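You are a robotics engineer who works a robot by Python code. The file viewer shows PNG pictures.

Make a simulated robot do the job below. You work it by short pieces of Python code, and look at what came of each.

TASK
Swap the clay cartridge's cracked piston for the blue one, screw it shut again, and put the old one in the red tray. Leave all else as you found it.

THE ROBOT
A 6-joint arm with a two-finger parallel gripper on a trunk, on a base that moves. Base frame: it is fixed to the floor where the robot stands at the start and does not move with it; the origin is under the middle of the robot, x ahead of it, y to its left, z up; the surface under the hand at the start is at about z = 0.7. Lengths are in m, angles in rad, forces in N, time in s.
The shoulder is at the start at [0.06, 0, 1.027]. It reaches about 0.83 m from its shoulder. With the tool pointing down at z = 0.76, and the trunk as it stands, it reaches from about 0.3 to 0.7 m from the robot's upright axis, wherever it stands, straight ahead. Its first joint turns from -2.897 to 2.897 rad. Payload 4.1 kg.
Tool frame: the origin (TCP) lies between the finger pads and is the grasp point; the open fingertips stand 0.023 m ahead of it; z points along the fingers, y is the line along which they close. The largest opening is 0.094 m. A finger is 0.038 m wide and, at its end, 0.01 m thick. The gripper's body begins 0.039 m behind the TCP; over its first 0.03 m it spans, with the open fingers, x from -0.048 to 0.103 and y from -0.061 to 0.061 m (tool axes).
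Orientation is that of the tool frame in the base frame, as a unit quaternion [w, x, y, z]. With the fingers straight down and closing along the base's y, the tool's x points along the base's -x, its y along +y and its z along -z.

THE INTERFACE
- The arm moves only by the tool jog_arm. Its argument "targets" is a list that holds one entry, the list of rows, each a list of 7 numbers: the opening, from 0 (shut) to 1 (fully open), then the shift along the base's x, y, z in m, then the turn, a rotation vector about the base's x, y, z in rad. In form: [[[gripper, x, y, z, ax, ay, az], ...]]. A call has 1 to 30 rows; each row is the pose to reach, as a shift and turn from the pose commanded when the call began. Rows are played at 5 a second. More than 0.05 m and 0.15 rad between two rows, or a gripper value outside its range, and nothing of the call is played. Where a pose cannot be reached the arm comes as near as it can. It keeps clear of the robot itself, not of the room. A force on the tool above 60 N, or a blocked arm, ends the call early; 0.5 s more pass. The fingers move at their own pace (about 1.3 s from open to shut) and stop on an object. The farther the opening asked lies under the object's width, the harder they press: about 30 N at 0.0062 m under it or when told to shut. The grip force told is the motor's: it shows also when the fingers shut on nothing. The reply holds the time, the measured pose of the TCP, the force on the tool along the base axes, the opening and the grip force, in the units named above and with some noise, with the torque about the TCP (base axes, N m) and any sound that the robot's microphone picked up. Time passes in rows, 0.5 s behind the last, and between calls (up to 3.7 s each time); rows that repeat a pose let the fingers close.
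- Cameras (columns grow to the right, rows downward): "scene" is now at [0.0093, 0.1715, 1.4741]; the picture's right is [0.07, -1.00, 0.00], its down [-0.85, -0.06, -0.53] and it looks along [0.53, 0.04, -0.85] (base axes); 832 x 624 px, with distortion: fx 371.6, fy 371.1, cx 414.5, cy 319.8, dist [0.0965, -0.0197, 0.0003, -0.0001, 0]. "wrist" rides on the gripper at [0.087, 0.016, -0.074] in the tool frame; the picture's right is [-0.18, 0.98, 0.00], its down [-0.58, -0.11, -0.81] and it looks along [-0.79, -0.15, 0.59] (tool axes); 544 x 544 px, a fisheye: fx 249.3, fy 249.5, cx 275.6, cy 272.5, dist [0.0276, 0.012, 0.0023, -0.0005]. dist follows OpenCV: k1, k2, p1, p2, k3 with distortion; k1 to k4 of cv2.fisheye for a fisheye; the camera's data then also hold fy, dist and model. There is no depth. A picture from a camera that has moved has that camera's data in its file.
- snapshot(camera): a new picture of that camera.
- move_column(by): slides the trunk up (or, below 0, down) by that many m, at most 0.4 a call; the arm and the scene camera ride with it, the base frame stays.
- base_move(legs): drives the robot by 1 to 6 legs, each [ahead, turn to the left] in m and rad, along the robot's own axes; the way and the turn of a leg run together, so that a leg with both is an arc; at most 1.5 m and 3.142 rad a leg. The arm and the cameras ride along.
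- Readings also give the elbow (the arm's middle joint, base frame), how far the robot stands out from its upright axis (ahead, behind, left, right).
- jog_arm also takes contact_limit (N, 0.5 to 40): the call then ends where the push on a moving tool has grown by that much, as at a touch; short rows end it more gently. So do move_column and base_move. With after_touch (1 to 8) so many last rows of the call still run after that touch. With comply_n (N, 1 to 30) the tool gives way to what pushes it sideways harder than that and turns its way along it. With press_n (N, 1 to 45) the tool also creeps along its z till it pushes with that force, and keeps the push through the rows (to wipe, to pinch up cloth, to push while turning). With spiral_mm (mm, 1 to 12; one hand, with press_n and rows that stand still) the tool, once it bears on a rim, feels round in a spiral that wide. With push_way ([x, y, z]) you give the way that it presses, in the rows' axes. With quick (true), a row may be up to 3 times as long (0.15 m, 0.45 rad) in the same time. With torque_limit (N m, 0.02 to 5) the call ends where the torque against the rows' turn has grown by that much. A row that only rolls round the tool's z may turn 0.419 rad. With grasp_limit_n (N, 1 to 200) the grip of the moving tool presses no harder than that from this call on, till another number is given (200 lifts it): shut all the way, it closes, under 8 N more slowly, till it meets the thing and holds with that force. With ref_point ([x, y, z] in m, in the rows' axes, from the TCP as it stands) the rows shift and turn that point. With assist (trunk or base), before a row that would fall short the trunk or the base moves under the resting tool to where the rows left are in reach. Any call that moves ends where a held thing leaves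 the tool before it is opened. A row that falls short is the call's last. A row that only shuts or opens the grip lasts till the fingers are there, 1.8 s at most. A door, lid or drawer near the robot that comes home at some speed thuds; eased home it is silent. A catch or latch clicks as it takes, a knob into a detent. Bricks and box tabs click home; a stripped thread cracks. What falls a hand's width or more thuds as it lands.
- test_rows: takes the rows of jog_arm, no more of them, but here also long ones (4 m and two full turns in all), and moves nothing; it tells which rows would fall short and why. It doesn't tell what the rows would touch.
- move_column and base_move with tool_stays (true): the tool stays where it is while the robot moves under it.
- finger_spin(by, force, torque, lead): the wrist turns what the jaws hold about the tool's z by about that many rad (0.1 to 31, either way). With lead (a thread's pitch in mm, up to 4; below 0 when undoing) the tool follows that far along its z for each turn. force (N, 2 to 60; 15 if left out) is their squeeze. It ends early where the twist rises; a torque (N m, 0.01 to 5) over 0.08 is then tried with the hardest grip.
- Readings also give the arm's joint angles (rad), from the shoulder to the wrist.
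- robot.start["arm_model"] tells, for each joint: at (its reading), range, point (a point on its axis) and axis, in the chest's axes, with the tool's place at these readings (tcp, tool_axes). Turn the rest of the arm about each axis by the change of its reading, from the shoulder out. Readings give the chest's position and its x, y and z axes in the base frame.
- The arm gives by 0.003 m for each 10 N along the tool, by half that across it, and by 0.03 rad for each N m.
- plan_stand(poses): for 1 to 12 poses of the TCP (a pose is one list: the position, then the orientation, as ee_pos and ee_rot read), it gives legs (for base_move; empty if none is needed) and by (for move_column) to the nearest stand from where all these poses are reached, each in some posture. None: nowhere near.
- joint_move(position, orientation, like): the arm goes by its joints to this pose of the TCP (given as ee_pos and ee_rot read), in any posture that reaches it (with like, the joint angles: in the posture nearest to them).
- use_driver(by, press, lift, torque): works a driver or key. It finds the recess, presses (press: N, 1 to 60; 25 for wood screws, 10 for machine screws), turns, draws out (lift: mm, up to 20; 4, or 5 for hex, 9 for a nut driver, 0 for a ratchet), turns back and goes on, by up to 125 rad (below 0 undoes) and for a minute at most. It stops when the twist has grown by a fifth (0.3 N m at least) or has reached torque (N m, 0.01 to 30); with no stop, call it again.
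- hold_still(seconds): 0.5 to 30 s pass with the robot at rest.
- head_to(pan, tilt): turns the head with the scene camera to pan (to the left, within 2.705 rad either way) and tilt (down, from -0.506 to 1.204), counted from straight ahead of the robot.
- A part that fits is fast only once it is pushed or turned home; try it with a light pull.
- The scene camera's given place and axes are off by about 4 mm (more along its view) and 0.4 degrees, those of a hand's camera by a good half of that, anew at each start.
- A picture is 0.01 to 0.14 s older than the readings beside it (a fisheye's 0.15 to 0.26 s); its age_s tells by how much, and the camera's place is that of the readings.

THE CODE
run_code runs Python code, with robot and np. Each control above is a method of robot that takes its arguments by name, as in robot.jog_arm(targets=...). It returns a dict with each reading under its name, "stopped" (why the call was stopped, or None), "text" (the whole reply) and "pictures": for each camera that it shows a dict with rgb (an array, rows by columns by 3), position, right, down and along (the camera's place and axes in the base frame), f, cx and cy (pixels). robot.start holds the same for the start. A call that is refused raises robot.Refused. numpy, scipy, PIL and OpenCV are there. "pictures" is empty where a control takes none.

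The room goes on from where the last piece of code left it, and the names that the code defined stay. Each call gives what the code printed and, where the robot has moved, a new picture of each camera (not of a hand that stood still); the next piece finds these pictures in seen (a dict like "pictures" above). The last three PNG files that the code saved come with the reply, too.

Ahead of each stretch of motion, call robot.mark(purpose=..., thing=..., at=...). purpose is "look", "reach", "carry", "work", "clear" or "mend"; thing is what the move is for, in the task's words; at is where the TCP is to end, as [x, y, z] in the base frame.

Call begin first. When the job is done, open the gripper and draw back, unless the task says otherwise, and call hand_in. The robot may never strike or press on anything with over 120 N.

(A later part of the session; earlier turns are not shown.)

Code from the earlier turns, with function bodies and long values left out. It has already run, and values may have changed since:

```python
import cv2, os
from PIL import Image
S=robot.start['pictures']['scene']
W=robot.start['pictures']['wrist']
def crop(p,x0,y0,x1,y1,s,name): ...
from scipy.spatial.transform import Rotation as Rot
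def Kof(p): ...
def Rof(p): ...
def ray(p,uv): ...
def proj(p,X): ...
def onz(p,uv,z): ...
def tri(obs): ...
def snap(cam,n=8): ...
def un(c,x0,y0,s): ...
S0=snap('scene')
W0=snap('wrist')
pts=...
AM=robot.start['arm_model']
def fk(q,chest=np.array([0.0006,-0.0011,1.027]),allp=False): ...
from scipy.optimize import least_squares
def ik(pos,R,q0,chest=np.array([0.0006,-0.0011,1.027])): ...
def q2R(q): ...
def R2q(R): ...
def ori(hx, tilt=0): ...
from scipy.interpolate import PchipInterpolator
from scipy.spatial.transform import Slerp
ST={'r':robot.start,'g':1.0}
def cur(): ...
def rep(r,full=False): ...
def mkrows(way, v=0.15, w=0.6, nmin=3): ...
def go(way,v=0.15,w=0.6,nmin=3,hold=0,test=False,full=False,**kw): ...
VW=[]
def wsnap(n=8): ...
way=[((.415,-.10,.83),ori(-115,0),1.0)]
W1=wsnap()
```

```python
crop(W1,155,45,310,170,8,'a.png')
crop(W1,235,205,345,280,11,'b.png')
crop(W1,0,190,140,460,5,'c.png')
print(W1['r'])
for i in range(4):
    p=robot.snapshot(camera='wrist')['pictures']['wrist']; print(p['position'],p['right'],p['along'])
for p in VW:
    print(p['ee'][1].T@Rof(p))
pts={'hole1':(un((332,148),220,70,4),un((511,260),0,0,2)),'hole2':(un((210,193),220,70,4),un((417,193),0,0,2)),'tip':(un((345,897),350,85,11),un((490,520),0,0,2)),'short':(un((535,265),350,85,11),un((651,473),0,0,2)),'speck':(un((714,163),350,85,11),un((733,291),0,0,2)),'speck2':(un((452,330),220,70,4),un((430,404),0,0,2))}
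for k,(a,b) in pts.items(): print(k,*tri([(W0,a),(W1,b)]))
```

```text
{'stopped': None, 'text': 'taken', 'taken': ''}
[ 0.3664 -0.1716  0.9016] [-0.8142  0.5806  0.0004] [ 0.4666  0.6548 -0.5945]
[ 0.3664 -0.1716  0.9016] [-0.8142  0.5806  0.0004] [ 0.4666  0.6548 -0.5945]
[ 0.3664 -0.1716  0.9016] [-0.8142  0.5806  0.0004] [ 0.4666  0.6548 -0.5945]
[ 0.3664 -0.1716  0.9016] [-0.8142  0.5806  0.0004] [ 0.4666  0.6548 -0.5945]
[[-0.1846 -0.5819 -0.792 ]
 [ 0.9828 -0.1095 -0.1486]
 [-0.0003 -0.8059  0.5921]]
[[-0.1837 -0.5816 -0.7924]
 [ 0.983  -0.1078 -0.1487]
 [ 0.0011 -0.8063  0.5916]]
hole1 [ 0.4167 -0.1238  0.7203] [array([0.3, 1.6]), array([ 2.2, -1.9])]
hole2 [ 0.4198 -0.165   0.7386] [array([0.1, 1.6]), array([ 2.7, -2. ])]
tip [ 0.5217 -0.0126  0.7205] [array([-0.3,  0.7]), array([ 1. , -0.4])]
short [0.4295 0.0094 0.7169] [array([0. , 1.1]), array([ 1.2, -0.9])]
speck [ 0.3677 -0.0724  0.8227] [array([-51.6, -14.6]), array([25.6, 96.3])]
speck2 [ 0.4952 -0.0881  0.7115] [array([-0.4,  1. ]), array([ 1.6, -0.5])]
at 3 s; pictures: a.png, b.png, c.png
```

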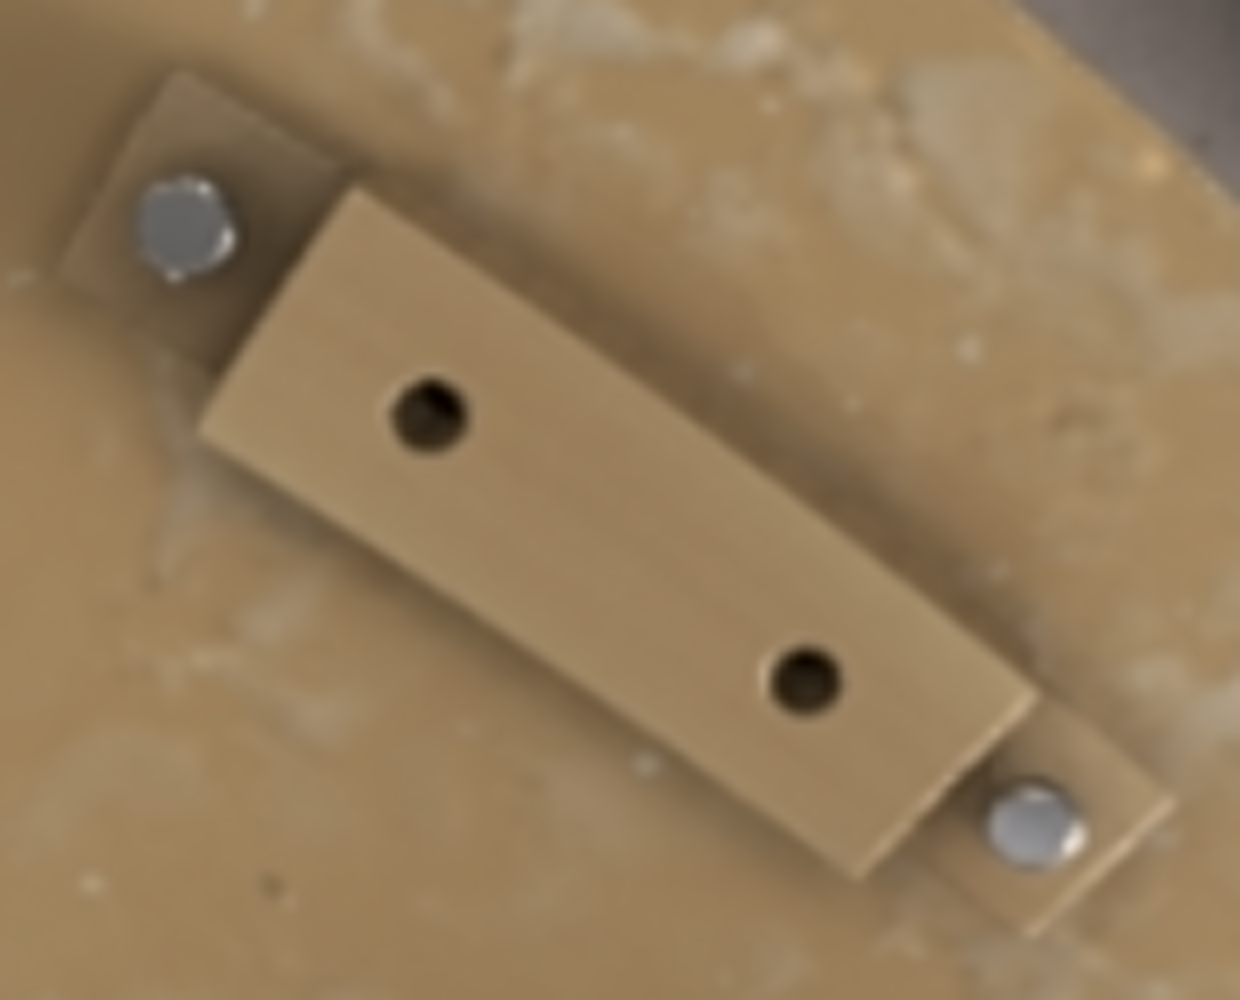

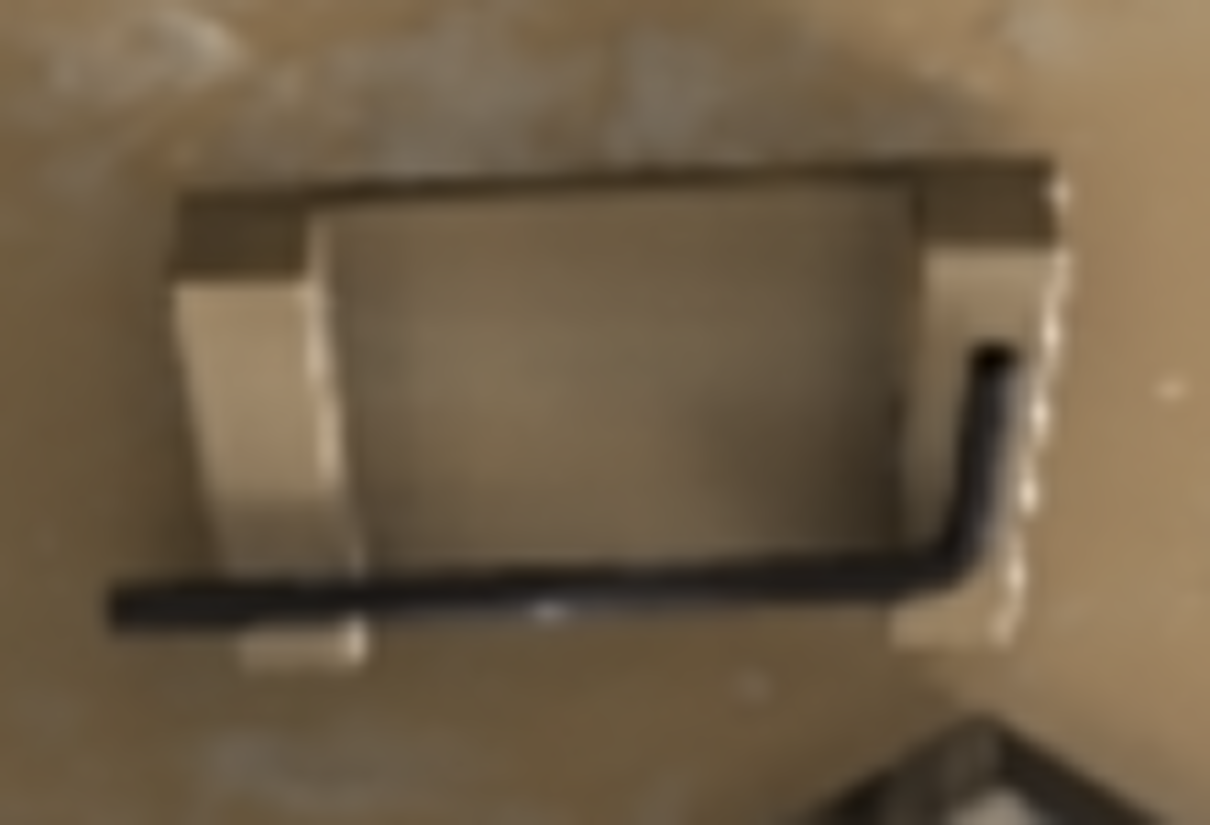

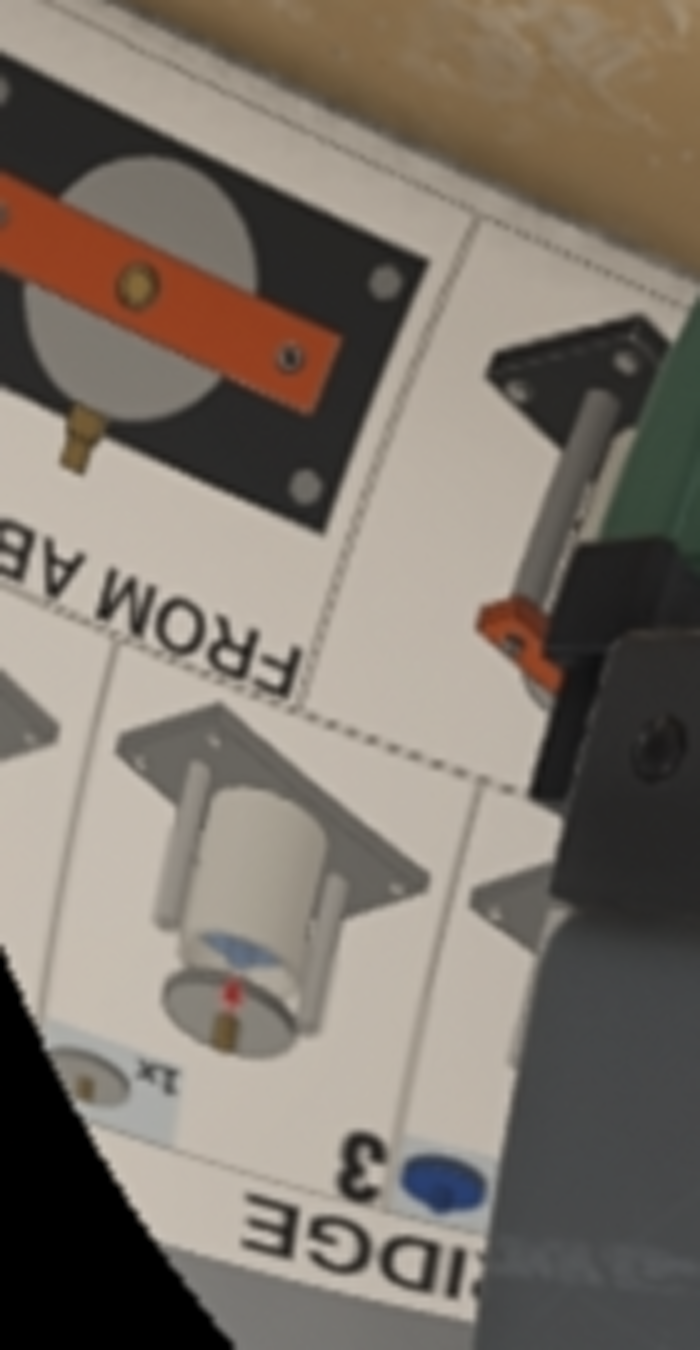

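```python
CAL={'w':np.zeros(9),'s':np.zeros(9),'z':0.70}
def cal(p,c=None):
    if c is None: c=CAL['w'] if p['model']=='fisheye' else CAL['s']
    R=Rof(p); q=dict(p); R2=R@Rot.from_rotvec(c[3:6]).as_matrix()
    q['position']=np.array(p['position'])+R@c[:3]; q['right'],q['down'],q['along']=R2.T
    q['f']=p['f']*(1+c[6]); q['fy']=p['fy']*(1+c[6]); q['cx']=p['cx']+c[7]; q['cy']=p['cy']+c[8]
    return q
def ortho(p,z,x0,x1,y0,y1,res):
    # rows: x from x1 down to x0; cols: y from y1 down to y0
    xs=np.arange(x1,x0,-res); ys=np.arange(y1,y0,-res)
    X=np.stack(list(np.meshgrid(xs,ys,indexing='ij'))+[np.full((len(xs),len(ys)),z)],-1)
    uv=proj(p,X).astype(np.float32)
    return cv2.remap(p['rgb'].astype(np.float32),uv[...,0],uv[...,1],cv2.INTER_CUBIC),uv,X
def save(im,name): Image.fromarray(np.clip(im,0,255).astype(np.uint8)).save(name)
ims=[ortho(cal(p),.70,.25,.70,-.40,.30,.001)[0] for p in (S0,W0,W1)]
save(np.vstack(ims),'a.png')
```

```text
at 3 s; pictures: a.png
```

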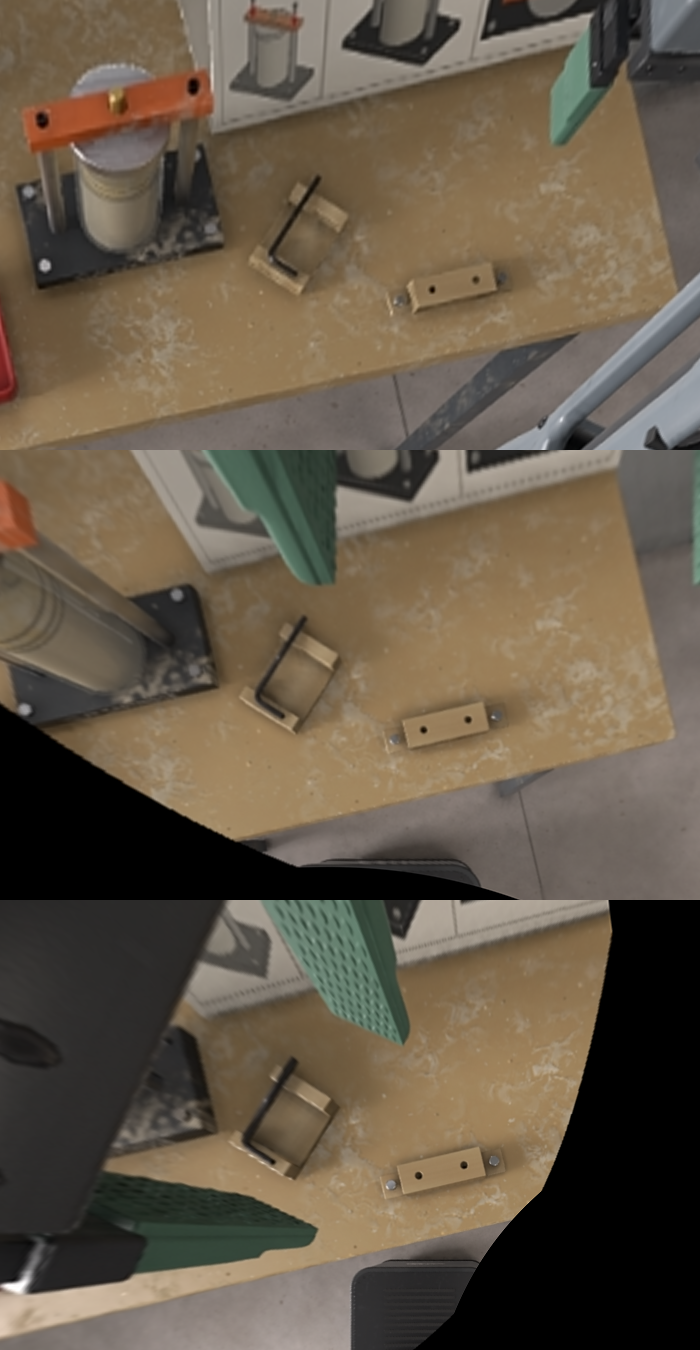

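```python
way=[((.435,-.03,.815),ori(-68,20),0.7),((.455,.022,.775),ori(-33,47),0.36)]
go(way,test=True)
r=go(way)
W2=wsnap(); S2=snap('scene')
crop(W2,0,0,544,544,2,'a.png')
```

```text
16 every row is in reach
t 6.9 pos [0.4549, 0.0212, 0.7745] rot [0.111, 0.88, -0.261, 0.382] F [0.0, 0.2, -0.1] T [-0.02, -0.02, 0.0] gap 0.0328 gf 0.1 stop: None
  q [-0.311, 0.757, 0.0, 2.314, -2.206, 0.775, -0.072] chest [0.0006, -0.0011, 1.027] {"joints allow a turn about the tool's z of": [2.967, -2.793]}
at 7 s; pictures: scene, wrist, a.png
```

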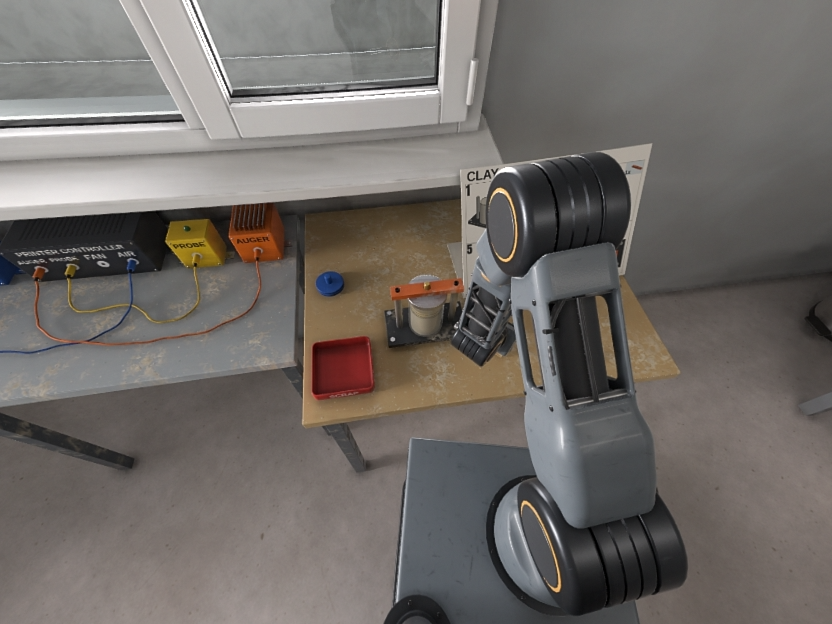

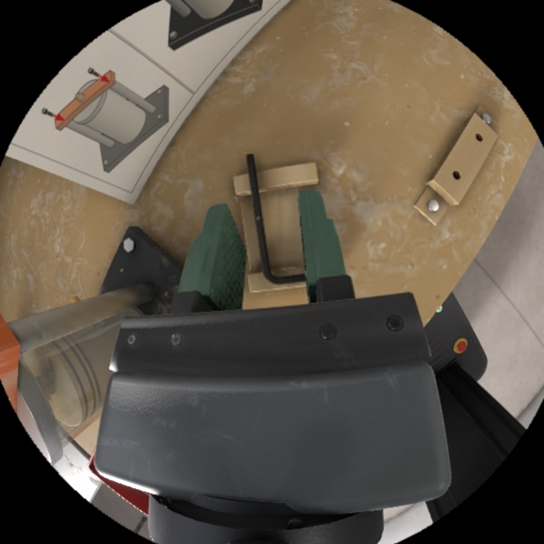

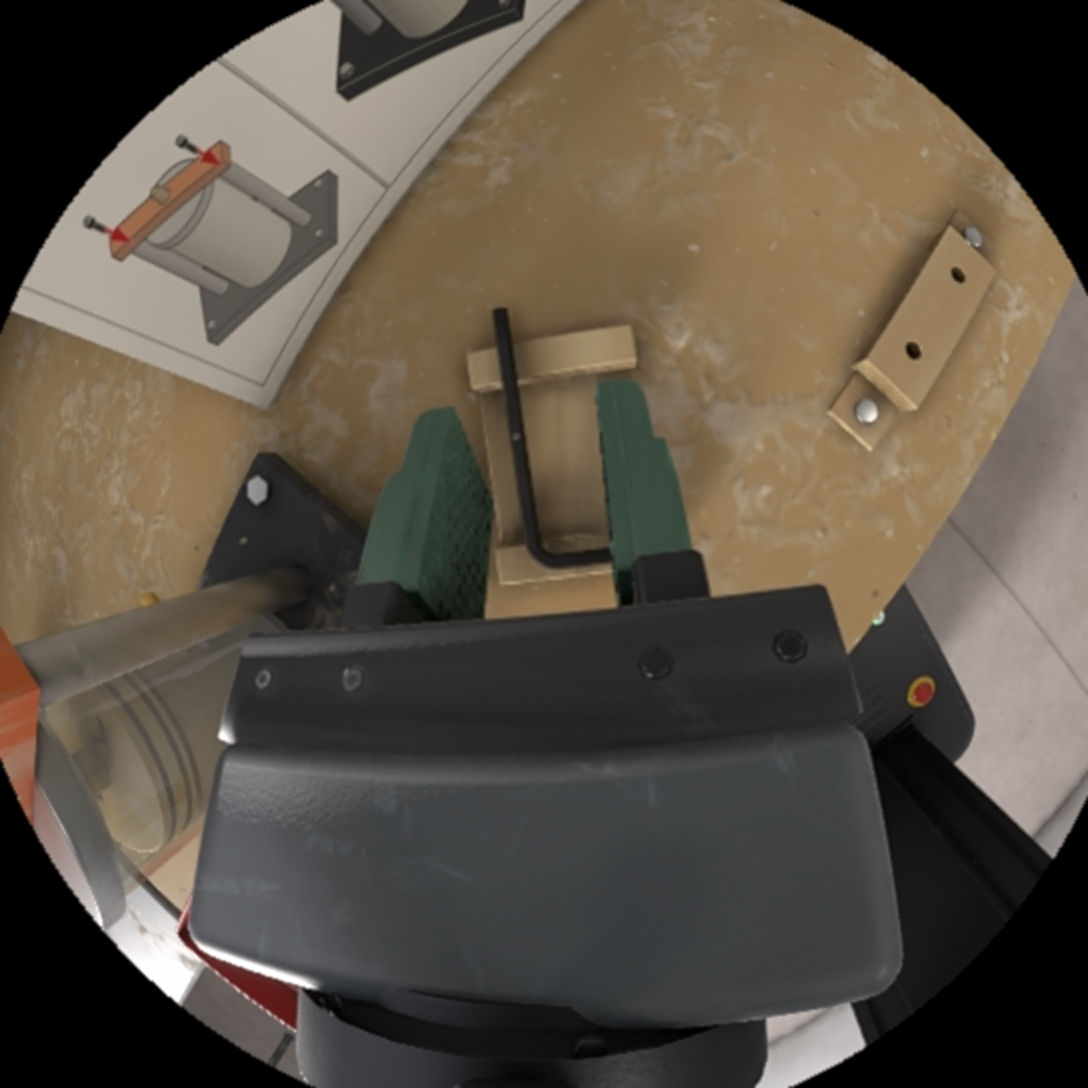

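```python
def tablemask(im,X):
    r,g,b=im[...,0],im[...,1],im[...,2]
    m=(r>g)&(r>50)&(b/(r+1)<0.88)&(g/(r+1)>0.68)&(g/(r+1)<0.97)
    for (cx,cy,rad) in EXCL: m&=np.hypot(X[...,0]-cx,X[...,1]-cy)>rad
    e=np.array([0.975,0.222]); d=X[...,0]*e[0]+X[...,1]*e[1]
    m&=(d>0.325)&((d<0.57)|(X[...,1]>0.2))
    return m
EXCL=[(0.47,0.005,0.062),(0.42,-0.12,0.035),(0.43,-0.17,0.035),(0.49,0.16,0.075),(0.475,0.22,0.075)]
def feat(im,s=1.0):
    f=np.log(im[...,2].clip(5))
    return (cv2.GaussianBlur(f,(0,0),s)-cv2.GaussianBlur(f,(0,0),5)).astype(np.float32)
def match(pa,pb,sr=14,h=14,step=14,thr=0.75,box=(.25,.75,-.40,.52),res=.001):
    A,ua,X=ortho(cal(pa),CAL['z'],*box,res); B,ub,_=ortho(cal(pb),CAL['z'],*box,res)
    m=tablemask(A,X)&tablemask(B,X); fa,fb=feat(A),feat(B); out=[]
    for i in range(h+sr,A.shape[0]-h-sr,step):
        for j in range(h+sr,A.shape[1]-h-sr,step):
            if m[max(0,i-h-4):i+h+5,max(0,j-h-4):j+h+5].mean()<0.995: continue
            t=fa[i-h:i+h+1,j-h:j+h+1]
            if t.std()<0.008: continue
            c=cv2.matchTemplate(fb[i-h-sr:i+h+sr+1,j-h-sr:j+h+sr+1],t,cv2.TM_CCOEFF_NORMED)
            a,b=np.unravel_index(c.argmax(),c.shape)
            if c[a,b]<thr or a in(0,2*sr) or b in (0,2*sr): continue
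            da=.5*(c[a-1,b]-c[a+1,b])/(c[a-1,b]-2*c[a,b]+c[a+1,b]); db=.5*(c[a,b-1]-c[a,b+1])/(c[a,b-1]-2*c[a,b]+c[a,b+1])
            Xb=X[i,j]-res*np.array([a+da-sr,b+db-sr,0])
            out.append(np.r_[proj(cal(pa),X[i,j]),proj(cal(pb),Xb)])
    return np.array(out)
def onzN(p,uv,z):
    d=ray(p,uv).reshape(-1,3); o=np.array(p['position']); return o+d*((z-o[2])/d[:,2])[:,None]
def BA(M,intr=1e-3,verbose=True):
    sw=np.array([.003]*3+[.006]*3+[.004*intr,1*intr,1*intr]); ss=np.array([.005]*3+[.008]*3+[.004*intr,1*intr,1*intr])
    def f(x,sep=False):
        cw,cs,z=x[:9]*sw,x[9:18]*ss,.7+x[18]*.01; out=[]
        for pa,pb,m in M:
            a=cal(pa,cw if pa['model']=='fisheye' else cs); b=cal(pb,cw if pb['model']=='fisheye' else cs)
            out.append((onzN(a,m[:,:2],z)-onzN(b,m[:,2:],z))[:,:2].ravel()/.0005)
        return out if sep else np.concatenate(out+[x[:18]])
    s=least_squares(f,np.zeros(19),loss='soft_l1'); x=s.x
    CAL['w'],CAL['s'],CAL['z']=x[:9]*sw,x[9:18]*ss,.7+x[18]*.01
    if verbose:
        print(CAL,'cost',s.cost); print('sd',np.sqrt(np.diag(np.linalg.inv(s.jac.T@s.jac)))*np.r_[sw,ss,.01])
        print([(len(o)//2,round(float(np.median(np.abs(o))*.5),2)) for o in f(x,True)])
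def allmatch(V,**kw):
    M=[]
    for i in range(len(V)):
        for j in range(i):
            m=match(V[i],V[j],**kw)
            if len(m)>4: M.append((V[i],V[j],m))
    return M
M=allmatch([S0,W0,W1,W2],sr=20); BA(M)
M=allmatch([S0,W0,W1,W2],sr=5); BA(M,1); BA(M)
crop(W2,195,145,345,305,7,'a.png')
```

```text
{'w': array([ 0.0042,  0.0011, -0.0028, -0.0028,  0.0031, -0.0029,  0.    ,  0.    , -0.0001]), 's': array([ 0.0001, -0.0033,  0.0062,  0.0066, -0.0066, -0.0106, -0.    , -0.    , -0.    ]), 'z': np.float64(0.7031514201514517)} cost 442.8201912147344
sd [0.0001 0.0001 0.0001 0.0004 0.0002 0.0006 0.     0.001  0.001  0.0004 0.0007 0.0006 0.0006 0.0006 0.0006 0.     0.001  0.001  0.0002]
[(283, 0.14), (113, 0.24), (129, 0.24), (175, 0.16), (140, 0.2), (84, 0.22)]
{'w': array([ 0.0045,  0.0015, -0.0037, -0.0016,  0.0041, -0.0041,  0.0027,  0.1819, -0.0048]), 's': array([-0.0033, -0.0023,  0.0024,  0.0053, -0.005 , -0.0122,  0.0071, -1.2059,  0.6782]), 'z': np.float64(0.7038137964821541)} cost 255.93388730015832
sd [0.0002 0.0002 0.0002 0.0005 0.0012 0.0008 0.0005 0.3817 0.1778 0.001  0.0013 0.0035 0.0023 0.0011 0.0009 0.0041 0.5182 0.8776 0.0003]
[(295, 0.1), (108, 0.18), (123, 0.2), (186, 0.15), (152, 0.18), (78, 0.14)]
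{'w': array([ 0.0042,  0.0012, -0.0028, -0.0024,  0.003 , -0.0029,  0.    ,  0.    , -0.0001]), 's': array([-0.0002, -0.0033,  0.0067,  0.0065, -0.0061, -0.0107, -0.    , -0.    , -0.    ]), 'z': np.float64(0.7033183039457002)} cost 326.13311443790406
sd [0.0001 0.0001 0.0001 0.0004 0.0002 0.0006 0.     0.001  0.001  0.0004 0.0006 0.0006 0.0006 0.0006 0.0006 0.     0.001  0.001  0.0002]
[(295, 0.12), (108, 0.22), (123, 0.24), (186, 0.16), (152, 0.19), (78, 0.22)]
at 7 s; pictures: a.png
```

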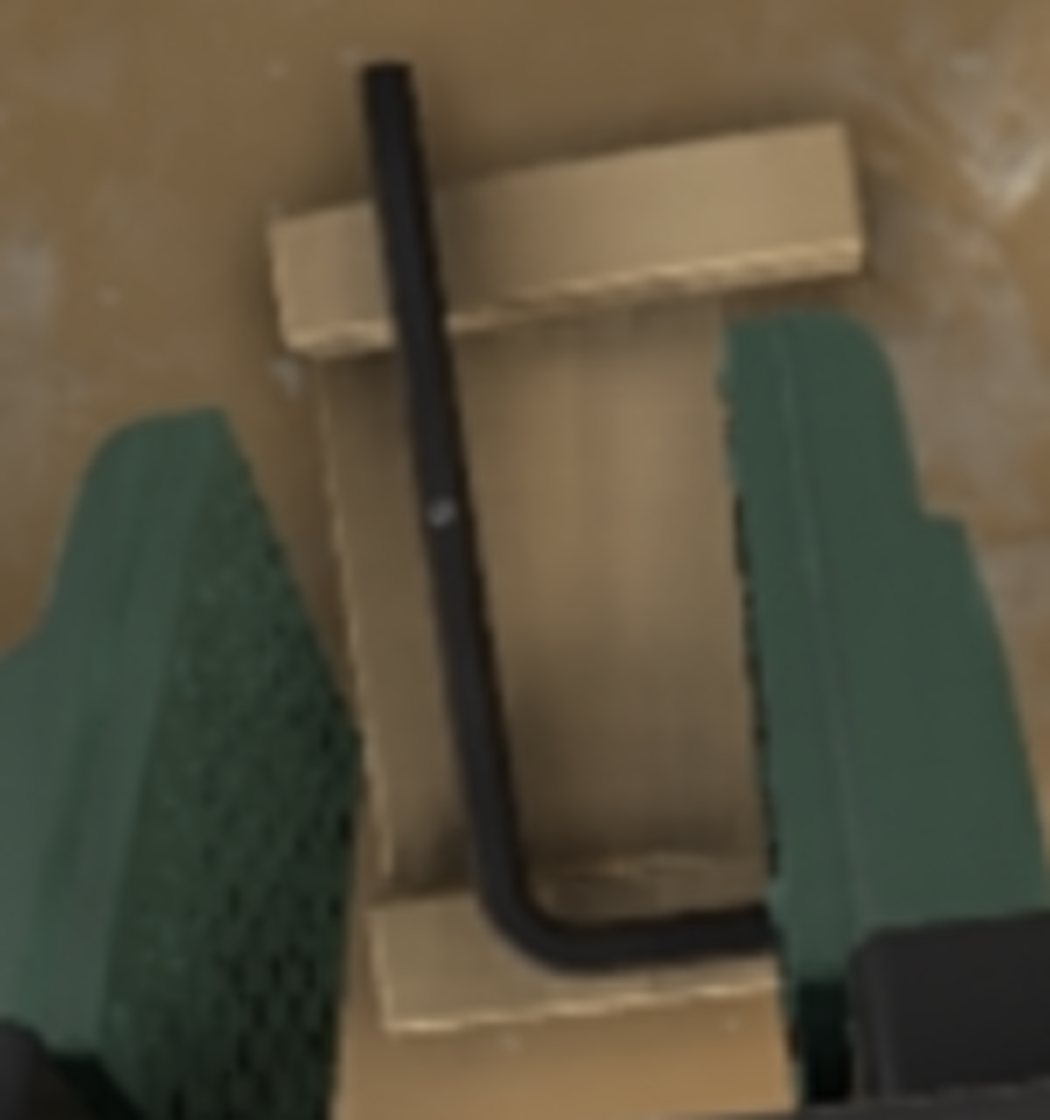

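```python
def T(name,*obs):
    X,e=tri([(cal(p),uv) for p,uv in obs]); print(name,X,[list(map(float,x)) for x in e]); return X
u2=lambda c:un(c,195,145,7); u1=lambda c:un(c,235,205,11); u0=lambda c:un(c,350,85,11); us=lambda c:un(c,465,300,14)
def blob(p,uv,rad=7,dark=True):
    g=p['rgb'].astype(float).mean(2); uv=np.array(uv,float)
    for it in range(4):
        x0,y0=int(round(uv[0])),int(round(uv[1])); yy,xx=np.mgrid[y0-rad:y0+rad+1,x0-rad:x0+rad+1]; t=g[yy,xx]*(1 if dark else -1)
        d=np.hypot(xx-uv[0],yy-uv[1]); bg=np.median(t[(d>rad-1.5)&(d<=rad)]); lo=t[d<=rad].min()
        w=np.clip(((bg-t)/(bg-lo)-.25)/.35,0,1)*(d<=rad); uv=np.array([(w*xx).sum(),(w*yy).sum()])/w.sum()
    return uv,2*np.sqrt(w.sum()/np.pi)
def meas():
    global Ktip,Kdot,H1,H2
    Ktip=T('tip',(W2,u2((386,64))),(W1,u1((108,610))),(W0,u0((342,903))),(S0,us((590,203))))
    Kdot=T('dot',(W2,u2((441,512))),(W1,u1((548,610))),(W0,u0((539,654))))
    T('short',(W1,u1((994,352))),(W0,u0((531,262))),(S0,us((492,695))))
    T('railF far-right',(W2,u2((845,122))),(W1,u1((175,285))),(W0,u0((143,692))),(S0,us((777,410))))
    T('railF far-left',(W2,u2((268,224))),(W1,u1((240,668))),(W0,u0((464,863))),(S0,us((468,228))))
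    T('railR near-left',(W2,u2((386,1033))),(W1,u1((1012,645))))
    T('railR far-left',(W2,u2((368,905))),(W1,u1((892,646))),(W0,u0((762,473))))
    T('railF inner right',(W2,u2((860,240))),(W1,u1((310,280))),(W0,u0((190,620))))
    for nm,l in [('H1',[(W2,(456,175)),(W1,(255.5,130)),(W0,(303,107)),(S0,(560.5,359))]),('H2',[(W2,(479,137)),(W1,(208.5,96.5)),(W0,(272,118)),(S0,(580,356.5))])]:
        o=[(p,blob(p,uv,7 if p in (W1,W2) else 4)[0]) if False else (p,blob(p,uv,7 if (p is W1 or p is W2) else 4)[0]) for p,uv in l]
        globals()[nm]=T(nm,*o)
meas()
print('hole dia',blob(W1,(255.5,130),8)[1]/249.3*np.linalg.norm(H1-cal(W1)['position']))
T('screwR',(S0,un((517,136),370,260,6)),(W0,un((1136,556),220,70,4)))
def toolpt(p,uv,axis,val):
    c=cal(p); e,R=p['ee']; o=(c['position']-e)@R; d=ray(c,uv)@R; return o+d*(val-o[axis])/d[axis]
print('fingertips',toolpt(W2,u2((221,407)),0,.019),toolpt(W2,u2((725,322)),0,.019),toolpt(W2,u2((364,740)),0,-.019))
print('open',toolpt(W1,un((345,430),0,0,2),0,.019),toolpt(W1,un((728,369),0,0,2),0,.019),toolpt(W1,un((401,518),0,0,2),0,-.019))
print((cal(W2)['position']-W2['ee'][0])@W2['ee'][1])
ims=[ortho(cal(p),Ktip[2],.41,.54,-.05,.06,.00025)[0] for p in (W0,W1,W2)]
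save(np.hstack(ims)*1.3,'a.png')
crop(255*(W2['rgb']/255)**.5,235,145,315,295,8,'b.png')
```

```text
tip [ 0.523  -0.0068  0.7204] [[-0.5, -0.3], [-0.2, 0.6], [-0.2, 0.1], [-0.1, 0.6]]
dot [0.4829 0.0186 0.7216] [[-0.3, 0.0], [0.2, 0.1], [-0.3, -0.0]]
short [0.4273 0.0131 0.7193] [[0.1, 0.4], [-0.2, 0.2], [-0.1, 0.2]]
railF far-right [ 0.4881 -0.0372  0.7166] [[-0.8, 0.1], [0.2, 0.3], [-0.3, -0.2], [0.1, -0.1]]
railF far-left [0.5199 0.0131 0.7162] [[-0.2, -0.4], [0.5, 0.2], [-0.4, 0.2], [-0.1, 0.2]]
railR near-left [0.4471 0.0579 0.7169] [[-0.0, -0.1], [0.1, 0.0]]
railR far-left [0.4584 0.0512 0.7163] [[-0.4, 0.3], [0.3, 0.0], [-0.4, 0.1]]
railF inner right [ 0.4775 -0.0306  0.7167] [[-0.1, 0.1], [-0.2, 0.3], [-0.1, -0.2]]
H1 [ 0.4165 -0.1195  0.7161] [[-0.2, -0.4], [0.4, 0.3], [-0.1, 0.0], [0.1, 0.1]]
H2 [ 0.4264 -0.1621  0.7163] [[-0.0, -0.4], [0.3, -0.1], [-0.0, -0.1], [-0.1, -0.0]]
hole dia 0.006739189936379425
screwR [0.5012 0.1271 0.8588] [[-0.0, 0.1], [-0.0, 0.1]]
fingertips [ 0.019  -0.017   0.0213] [0.019  0.018  0.0219] [-0.019  -0.0172  0.0232]
open [ 0.019  -0.0477  0.02  ] [0.019  0.0474 0.0213] [-0.019  -0.0482  0.0213]
[ 0.0876  0.0199 -0.0748]
at 7 s; pictures: a.png, b.png
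```

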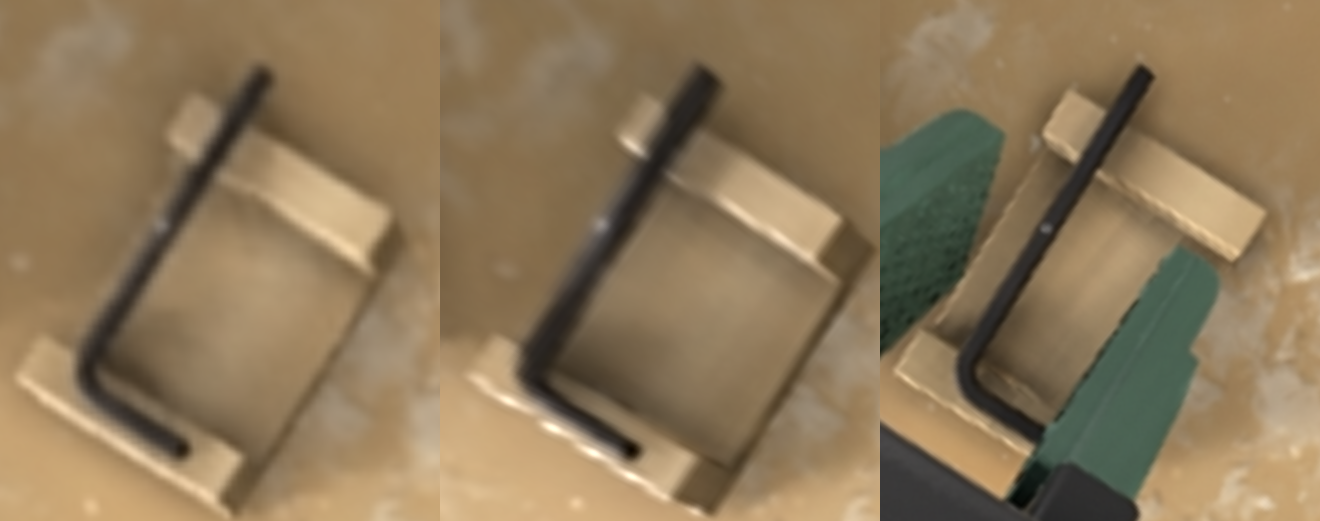

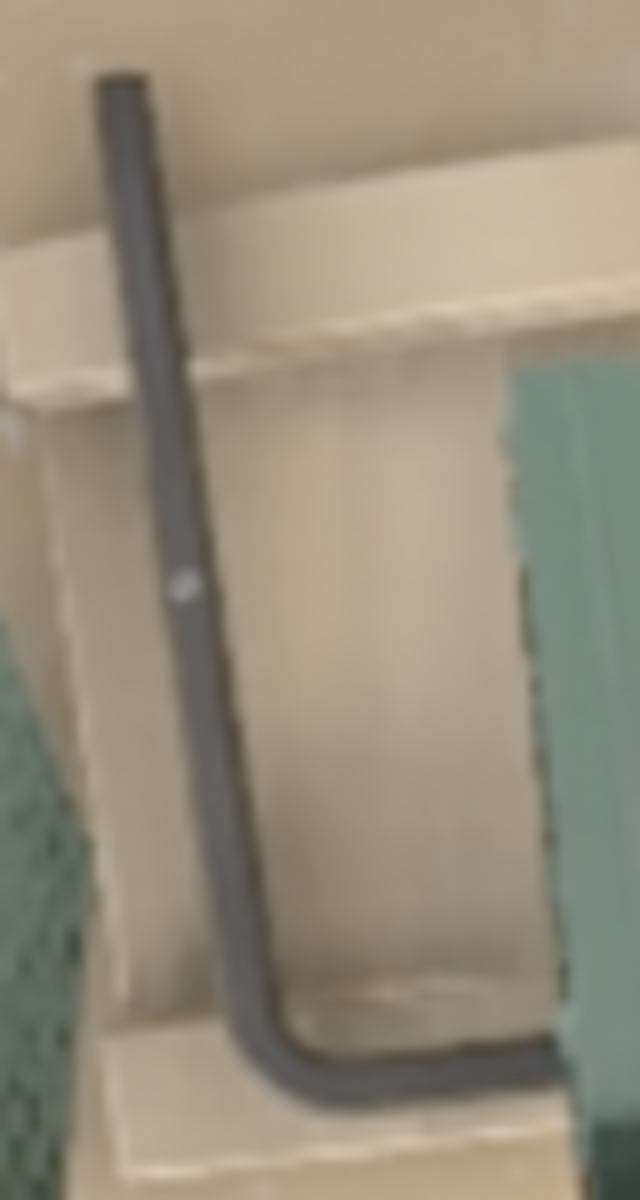

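```python
from scipy.ndimage import map_coordinates
def prof(p,X):
    uv=proj(cal(p),X); g=p['rgb'].astype(float).mean(2); return map_coordinates(g,[uv[...,1],uv[...,0]],order=3)
def edges(v,s):
    i=np.argmin(cv2.GaussianBlur(v[None].astype(np.float32),(0,0),12)[0]); lo=v[i]
    l=(lo+v[:10].mean())/2; h=(lo+v[-10:].mean())/2
    a=i
    while a>0 and v[a]<l: a-=1
    b=i
    while b<len(v)-1 and v[b]<h: b+=1
    return s[a],s[b]
u=np.array([np.cos(np.radians(-32.4)),np.sin(np.radians(-32.4)),0]); K0=np.array([.523,-.0068,.719])
s=np.arange(-.006,.00601,.0001)
for nm,p in (('W2',W2),('W1',W1),('W0',W0)):
    for d in (.006,.019,.035,.06,.072):
        c=K0-u*d; n=np.cross(u,c-cal(p)['position']); n/=np.linalg.norm(n)
        v=np.mean([prof(p,c+u*t+s[:,None]*n) for t in np.linspace(-.003,.003,7)],0)
        a,b=edges(v,s); print(nm,d,n.round(2),'w %.2f c %.2f'%((b-a)*1e3,(a+b)*500))
for nm,uv,z in [('railF inner top',(860,240),.7165),('railR inner top',(540,885),.7165),('railR far-left',(368,905),.7165),('short arm',(680,938),.719),('tip',(386,64),.7205)]:
    X=onz(cal(W2),u2(uv),z); print(nm,X,(X-K0)@u)
T('floor',(W2,u2((862,272))),(W1,u1((330,210))))
T('floor0',(W1,u1((180,197))),(W0,u0((128,650))))
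crop(W2,405,100,505,230,8,'a.png')
crop(255*(W1['rgb']/255)**.6,195,85,270,142,14,'b.png')
crop(W2,35,60,175,175,8,'c.png')
```

```text
W2 0.006 [0.53 0.83 0.19] w 5.60 c 0.10
W2 0.019 [0.53 0.83 0.19] w 5.70 c -0.05
W2 0.035 [0.53 0.83 0.19] w 5.10 c -0.45
W2 0.06 [0.53 0.83 0.19] w 5.50 c -0.55
W2 0.072 [0.53 0.83 0.19] w 5.50 c -0.65
W1 0.006 [0.34 0.54 0.77] w 5.60 c 0.00
W1 0.019 [0.34 0.54 0.77] w 5.20 c 0.10
W1 0.035 [0.34 0.54 0.77] w 4.20 c -0.60
W1 0.06 [0.34 0.54 0.77] w 4.30 c -0.65
W1 0.072 [0.34 0.54 0.77] w 5.20 c -0.70
W0 0.006 [0.45 0.71 0.54] w 4.50 c 0.55
W0 0.019 [0.45 0.71 0.54] w 4.50 c 0.45
W0 0.035 [0.45 0.71 0.54] w 4.80 c 0.40
W0 0.06 [0.45 0.71 0.54] w 4.10 c -0.15
W0 0.072 [0.45 0.71 0.54] w 4.50 c -0.05
railF inner top [ 0.4775 -0.0307  0.7165] -0.025581361177256234
railR inner top [0.4486 0.0355 0.7165] -0.0855166011736891
railR far-left [0.4583 0.0508 0.7165] -0.08546247505920122
short arm [0.4357 0.0276 0.719 ] -0.0921352316509102
tip [ 0.5225 -0.0069  0.7205] -0.00037295386880326726
floor [ 0.476  -0.0301  0.7072] [[0.1, 0.5], [-0.3, 0.1]]
floor0 [ 0.4915 -0.0339  0.6983] [[0.4, -0.2], [-0.1, 0.3]]
at 7 s; pictures: a.png, b.png, c.png
```

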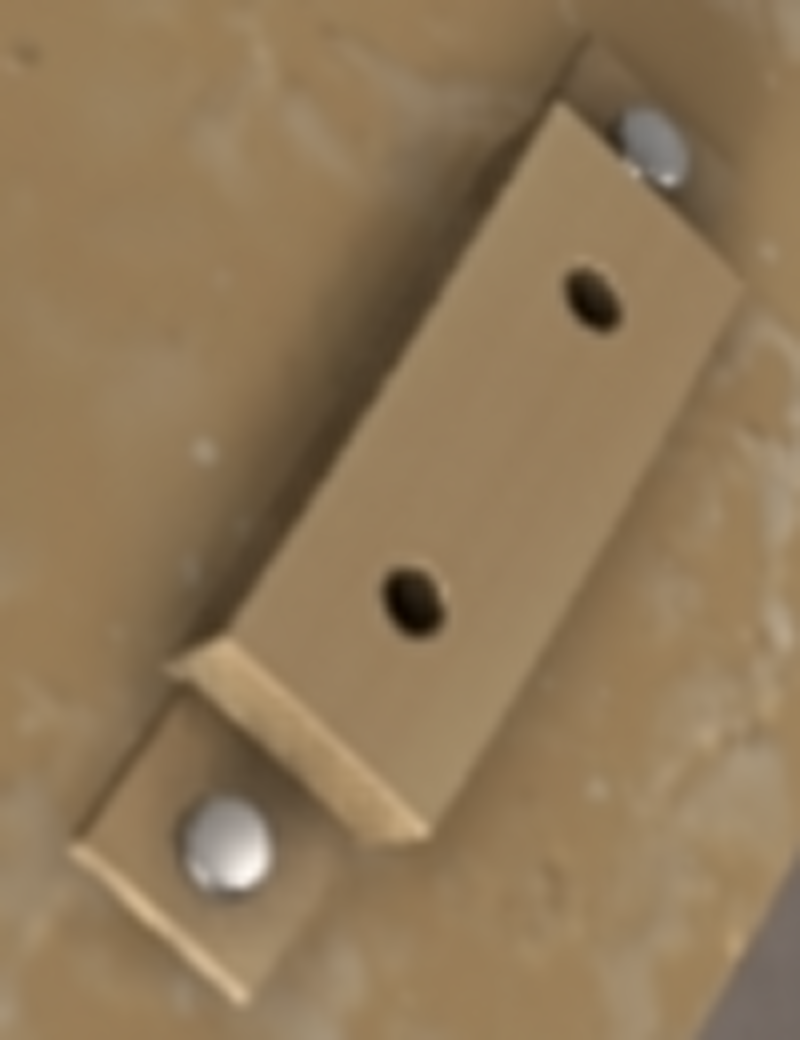

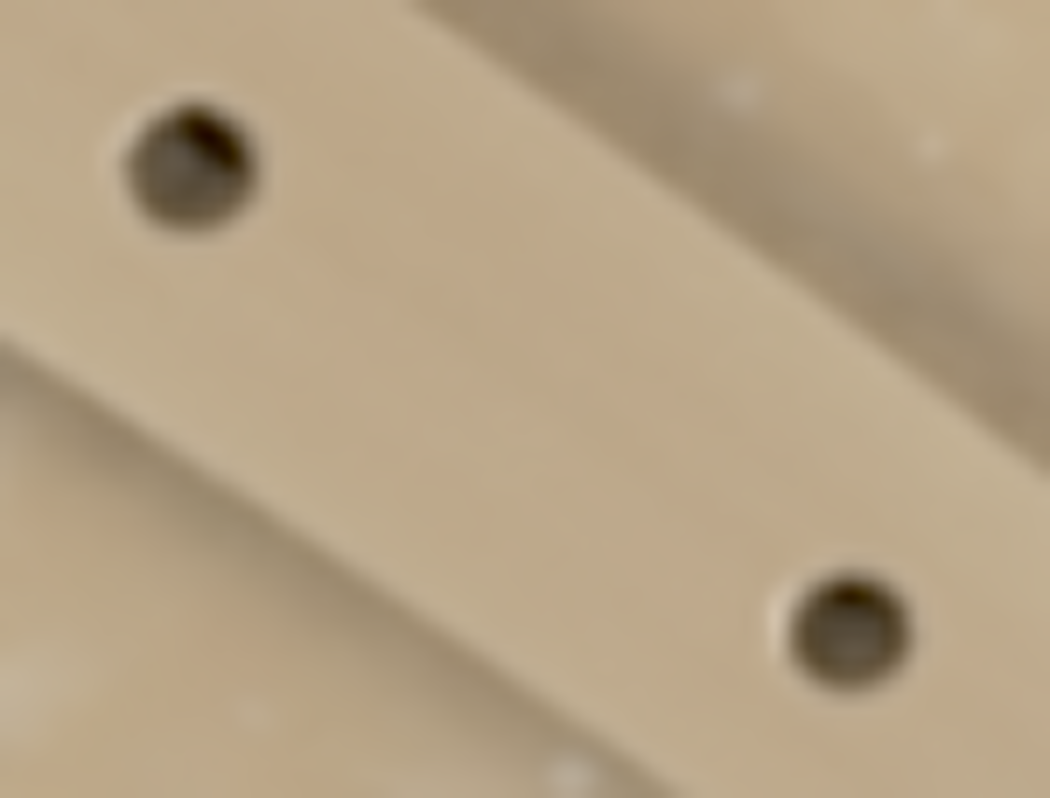

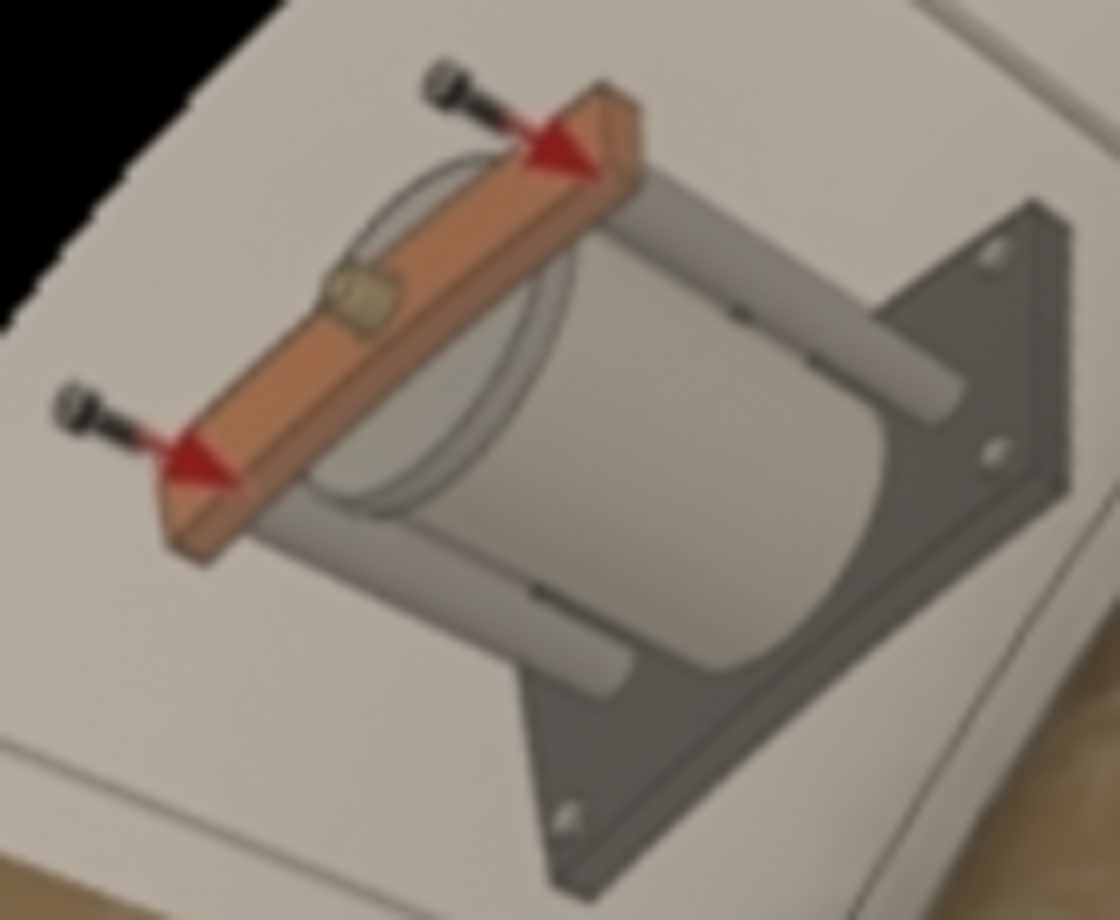

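```python
def grip(g,n=1,**kw):
    r=rep(robot.jog_arm(targets=[[[g,0,0,0,0,0,0]]*n],**kw)); ST['g']=g; return r
KP=np.array([.4670,.0282,.7385]); KR=ori(-32,47)
robot.mark(purpose='reach',thing='hex key',at=list(KP))
r=go([((.464,.0295,.757),KR,.3),(KP,KR,.22)],v=.04,contact_limit=5)
if not r['stopped']:
    W3=wsnap(4)
    grip(0)
    KGR=cur()
W4=wsnap()
crop(W4,175,100,375,320,5,'a.png')
```

```text
t 9.2 pos [0.4681, 0.0288, 0.7377] rot [0.112, 0.881, -0.255, 0.384] F [0.7, 0.6, -0.1] T [0.01, 0.03, 0.02] gap 0.022 gf 0.1 stop: None
  q [-0.319, 0.895, 0.0, 2.213, -2.236, 0.801, -0.035] chest [0.0006, -0.001, 1.027] {"joints allow a turn about the tool's z of": [2.967, -2.967]}
t 10.0 pos [0.4673, 0.0294, 0.7381] rot [0.112, 0.881, -0.255, 0.384] F [0.7, -0.2, 0.3] T [-0.02, 0.01, 0.0] gap 0.0046 gf 29.9 stop: None
  q [-0.319, 0.892, 0.0, 2.215, -2.234, 0.799, -0.038] chest [0.0006, -0.001, 1.027] {'mean force': [-0.19, -0.2, 0.05], "joints allow a turn about the tool's z of": [2.967, -2.967]}
at 10 s; pictures: scene, wrist, a.png
```

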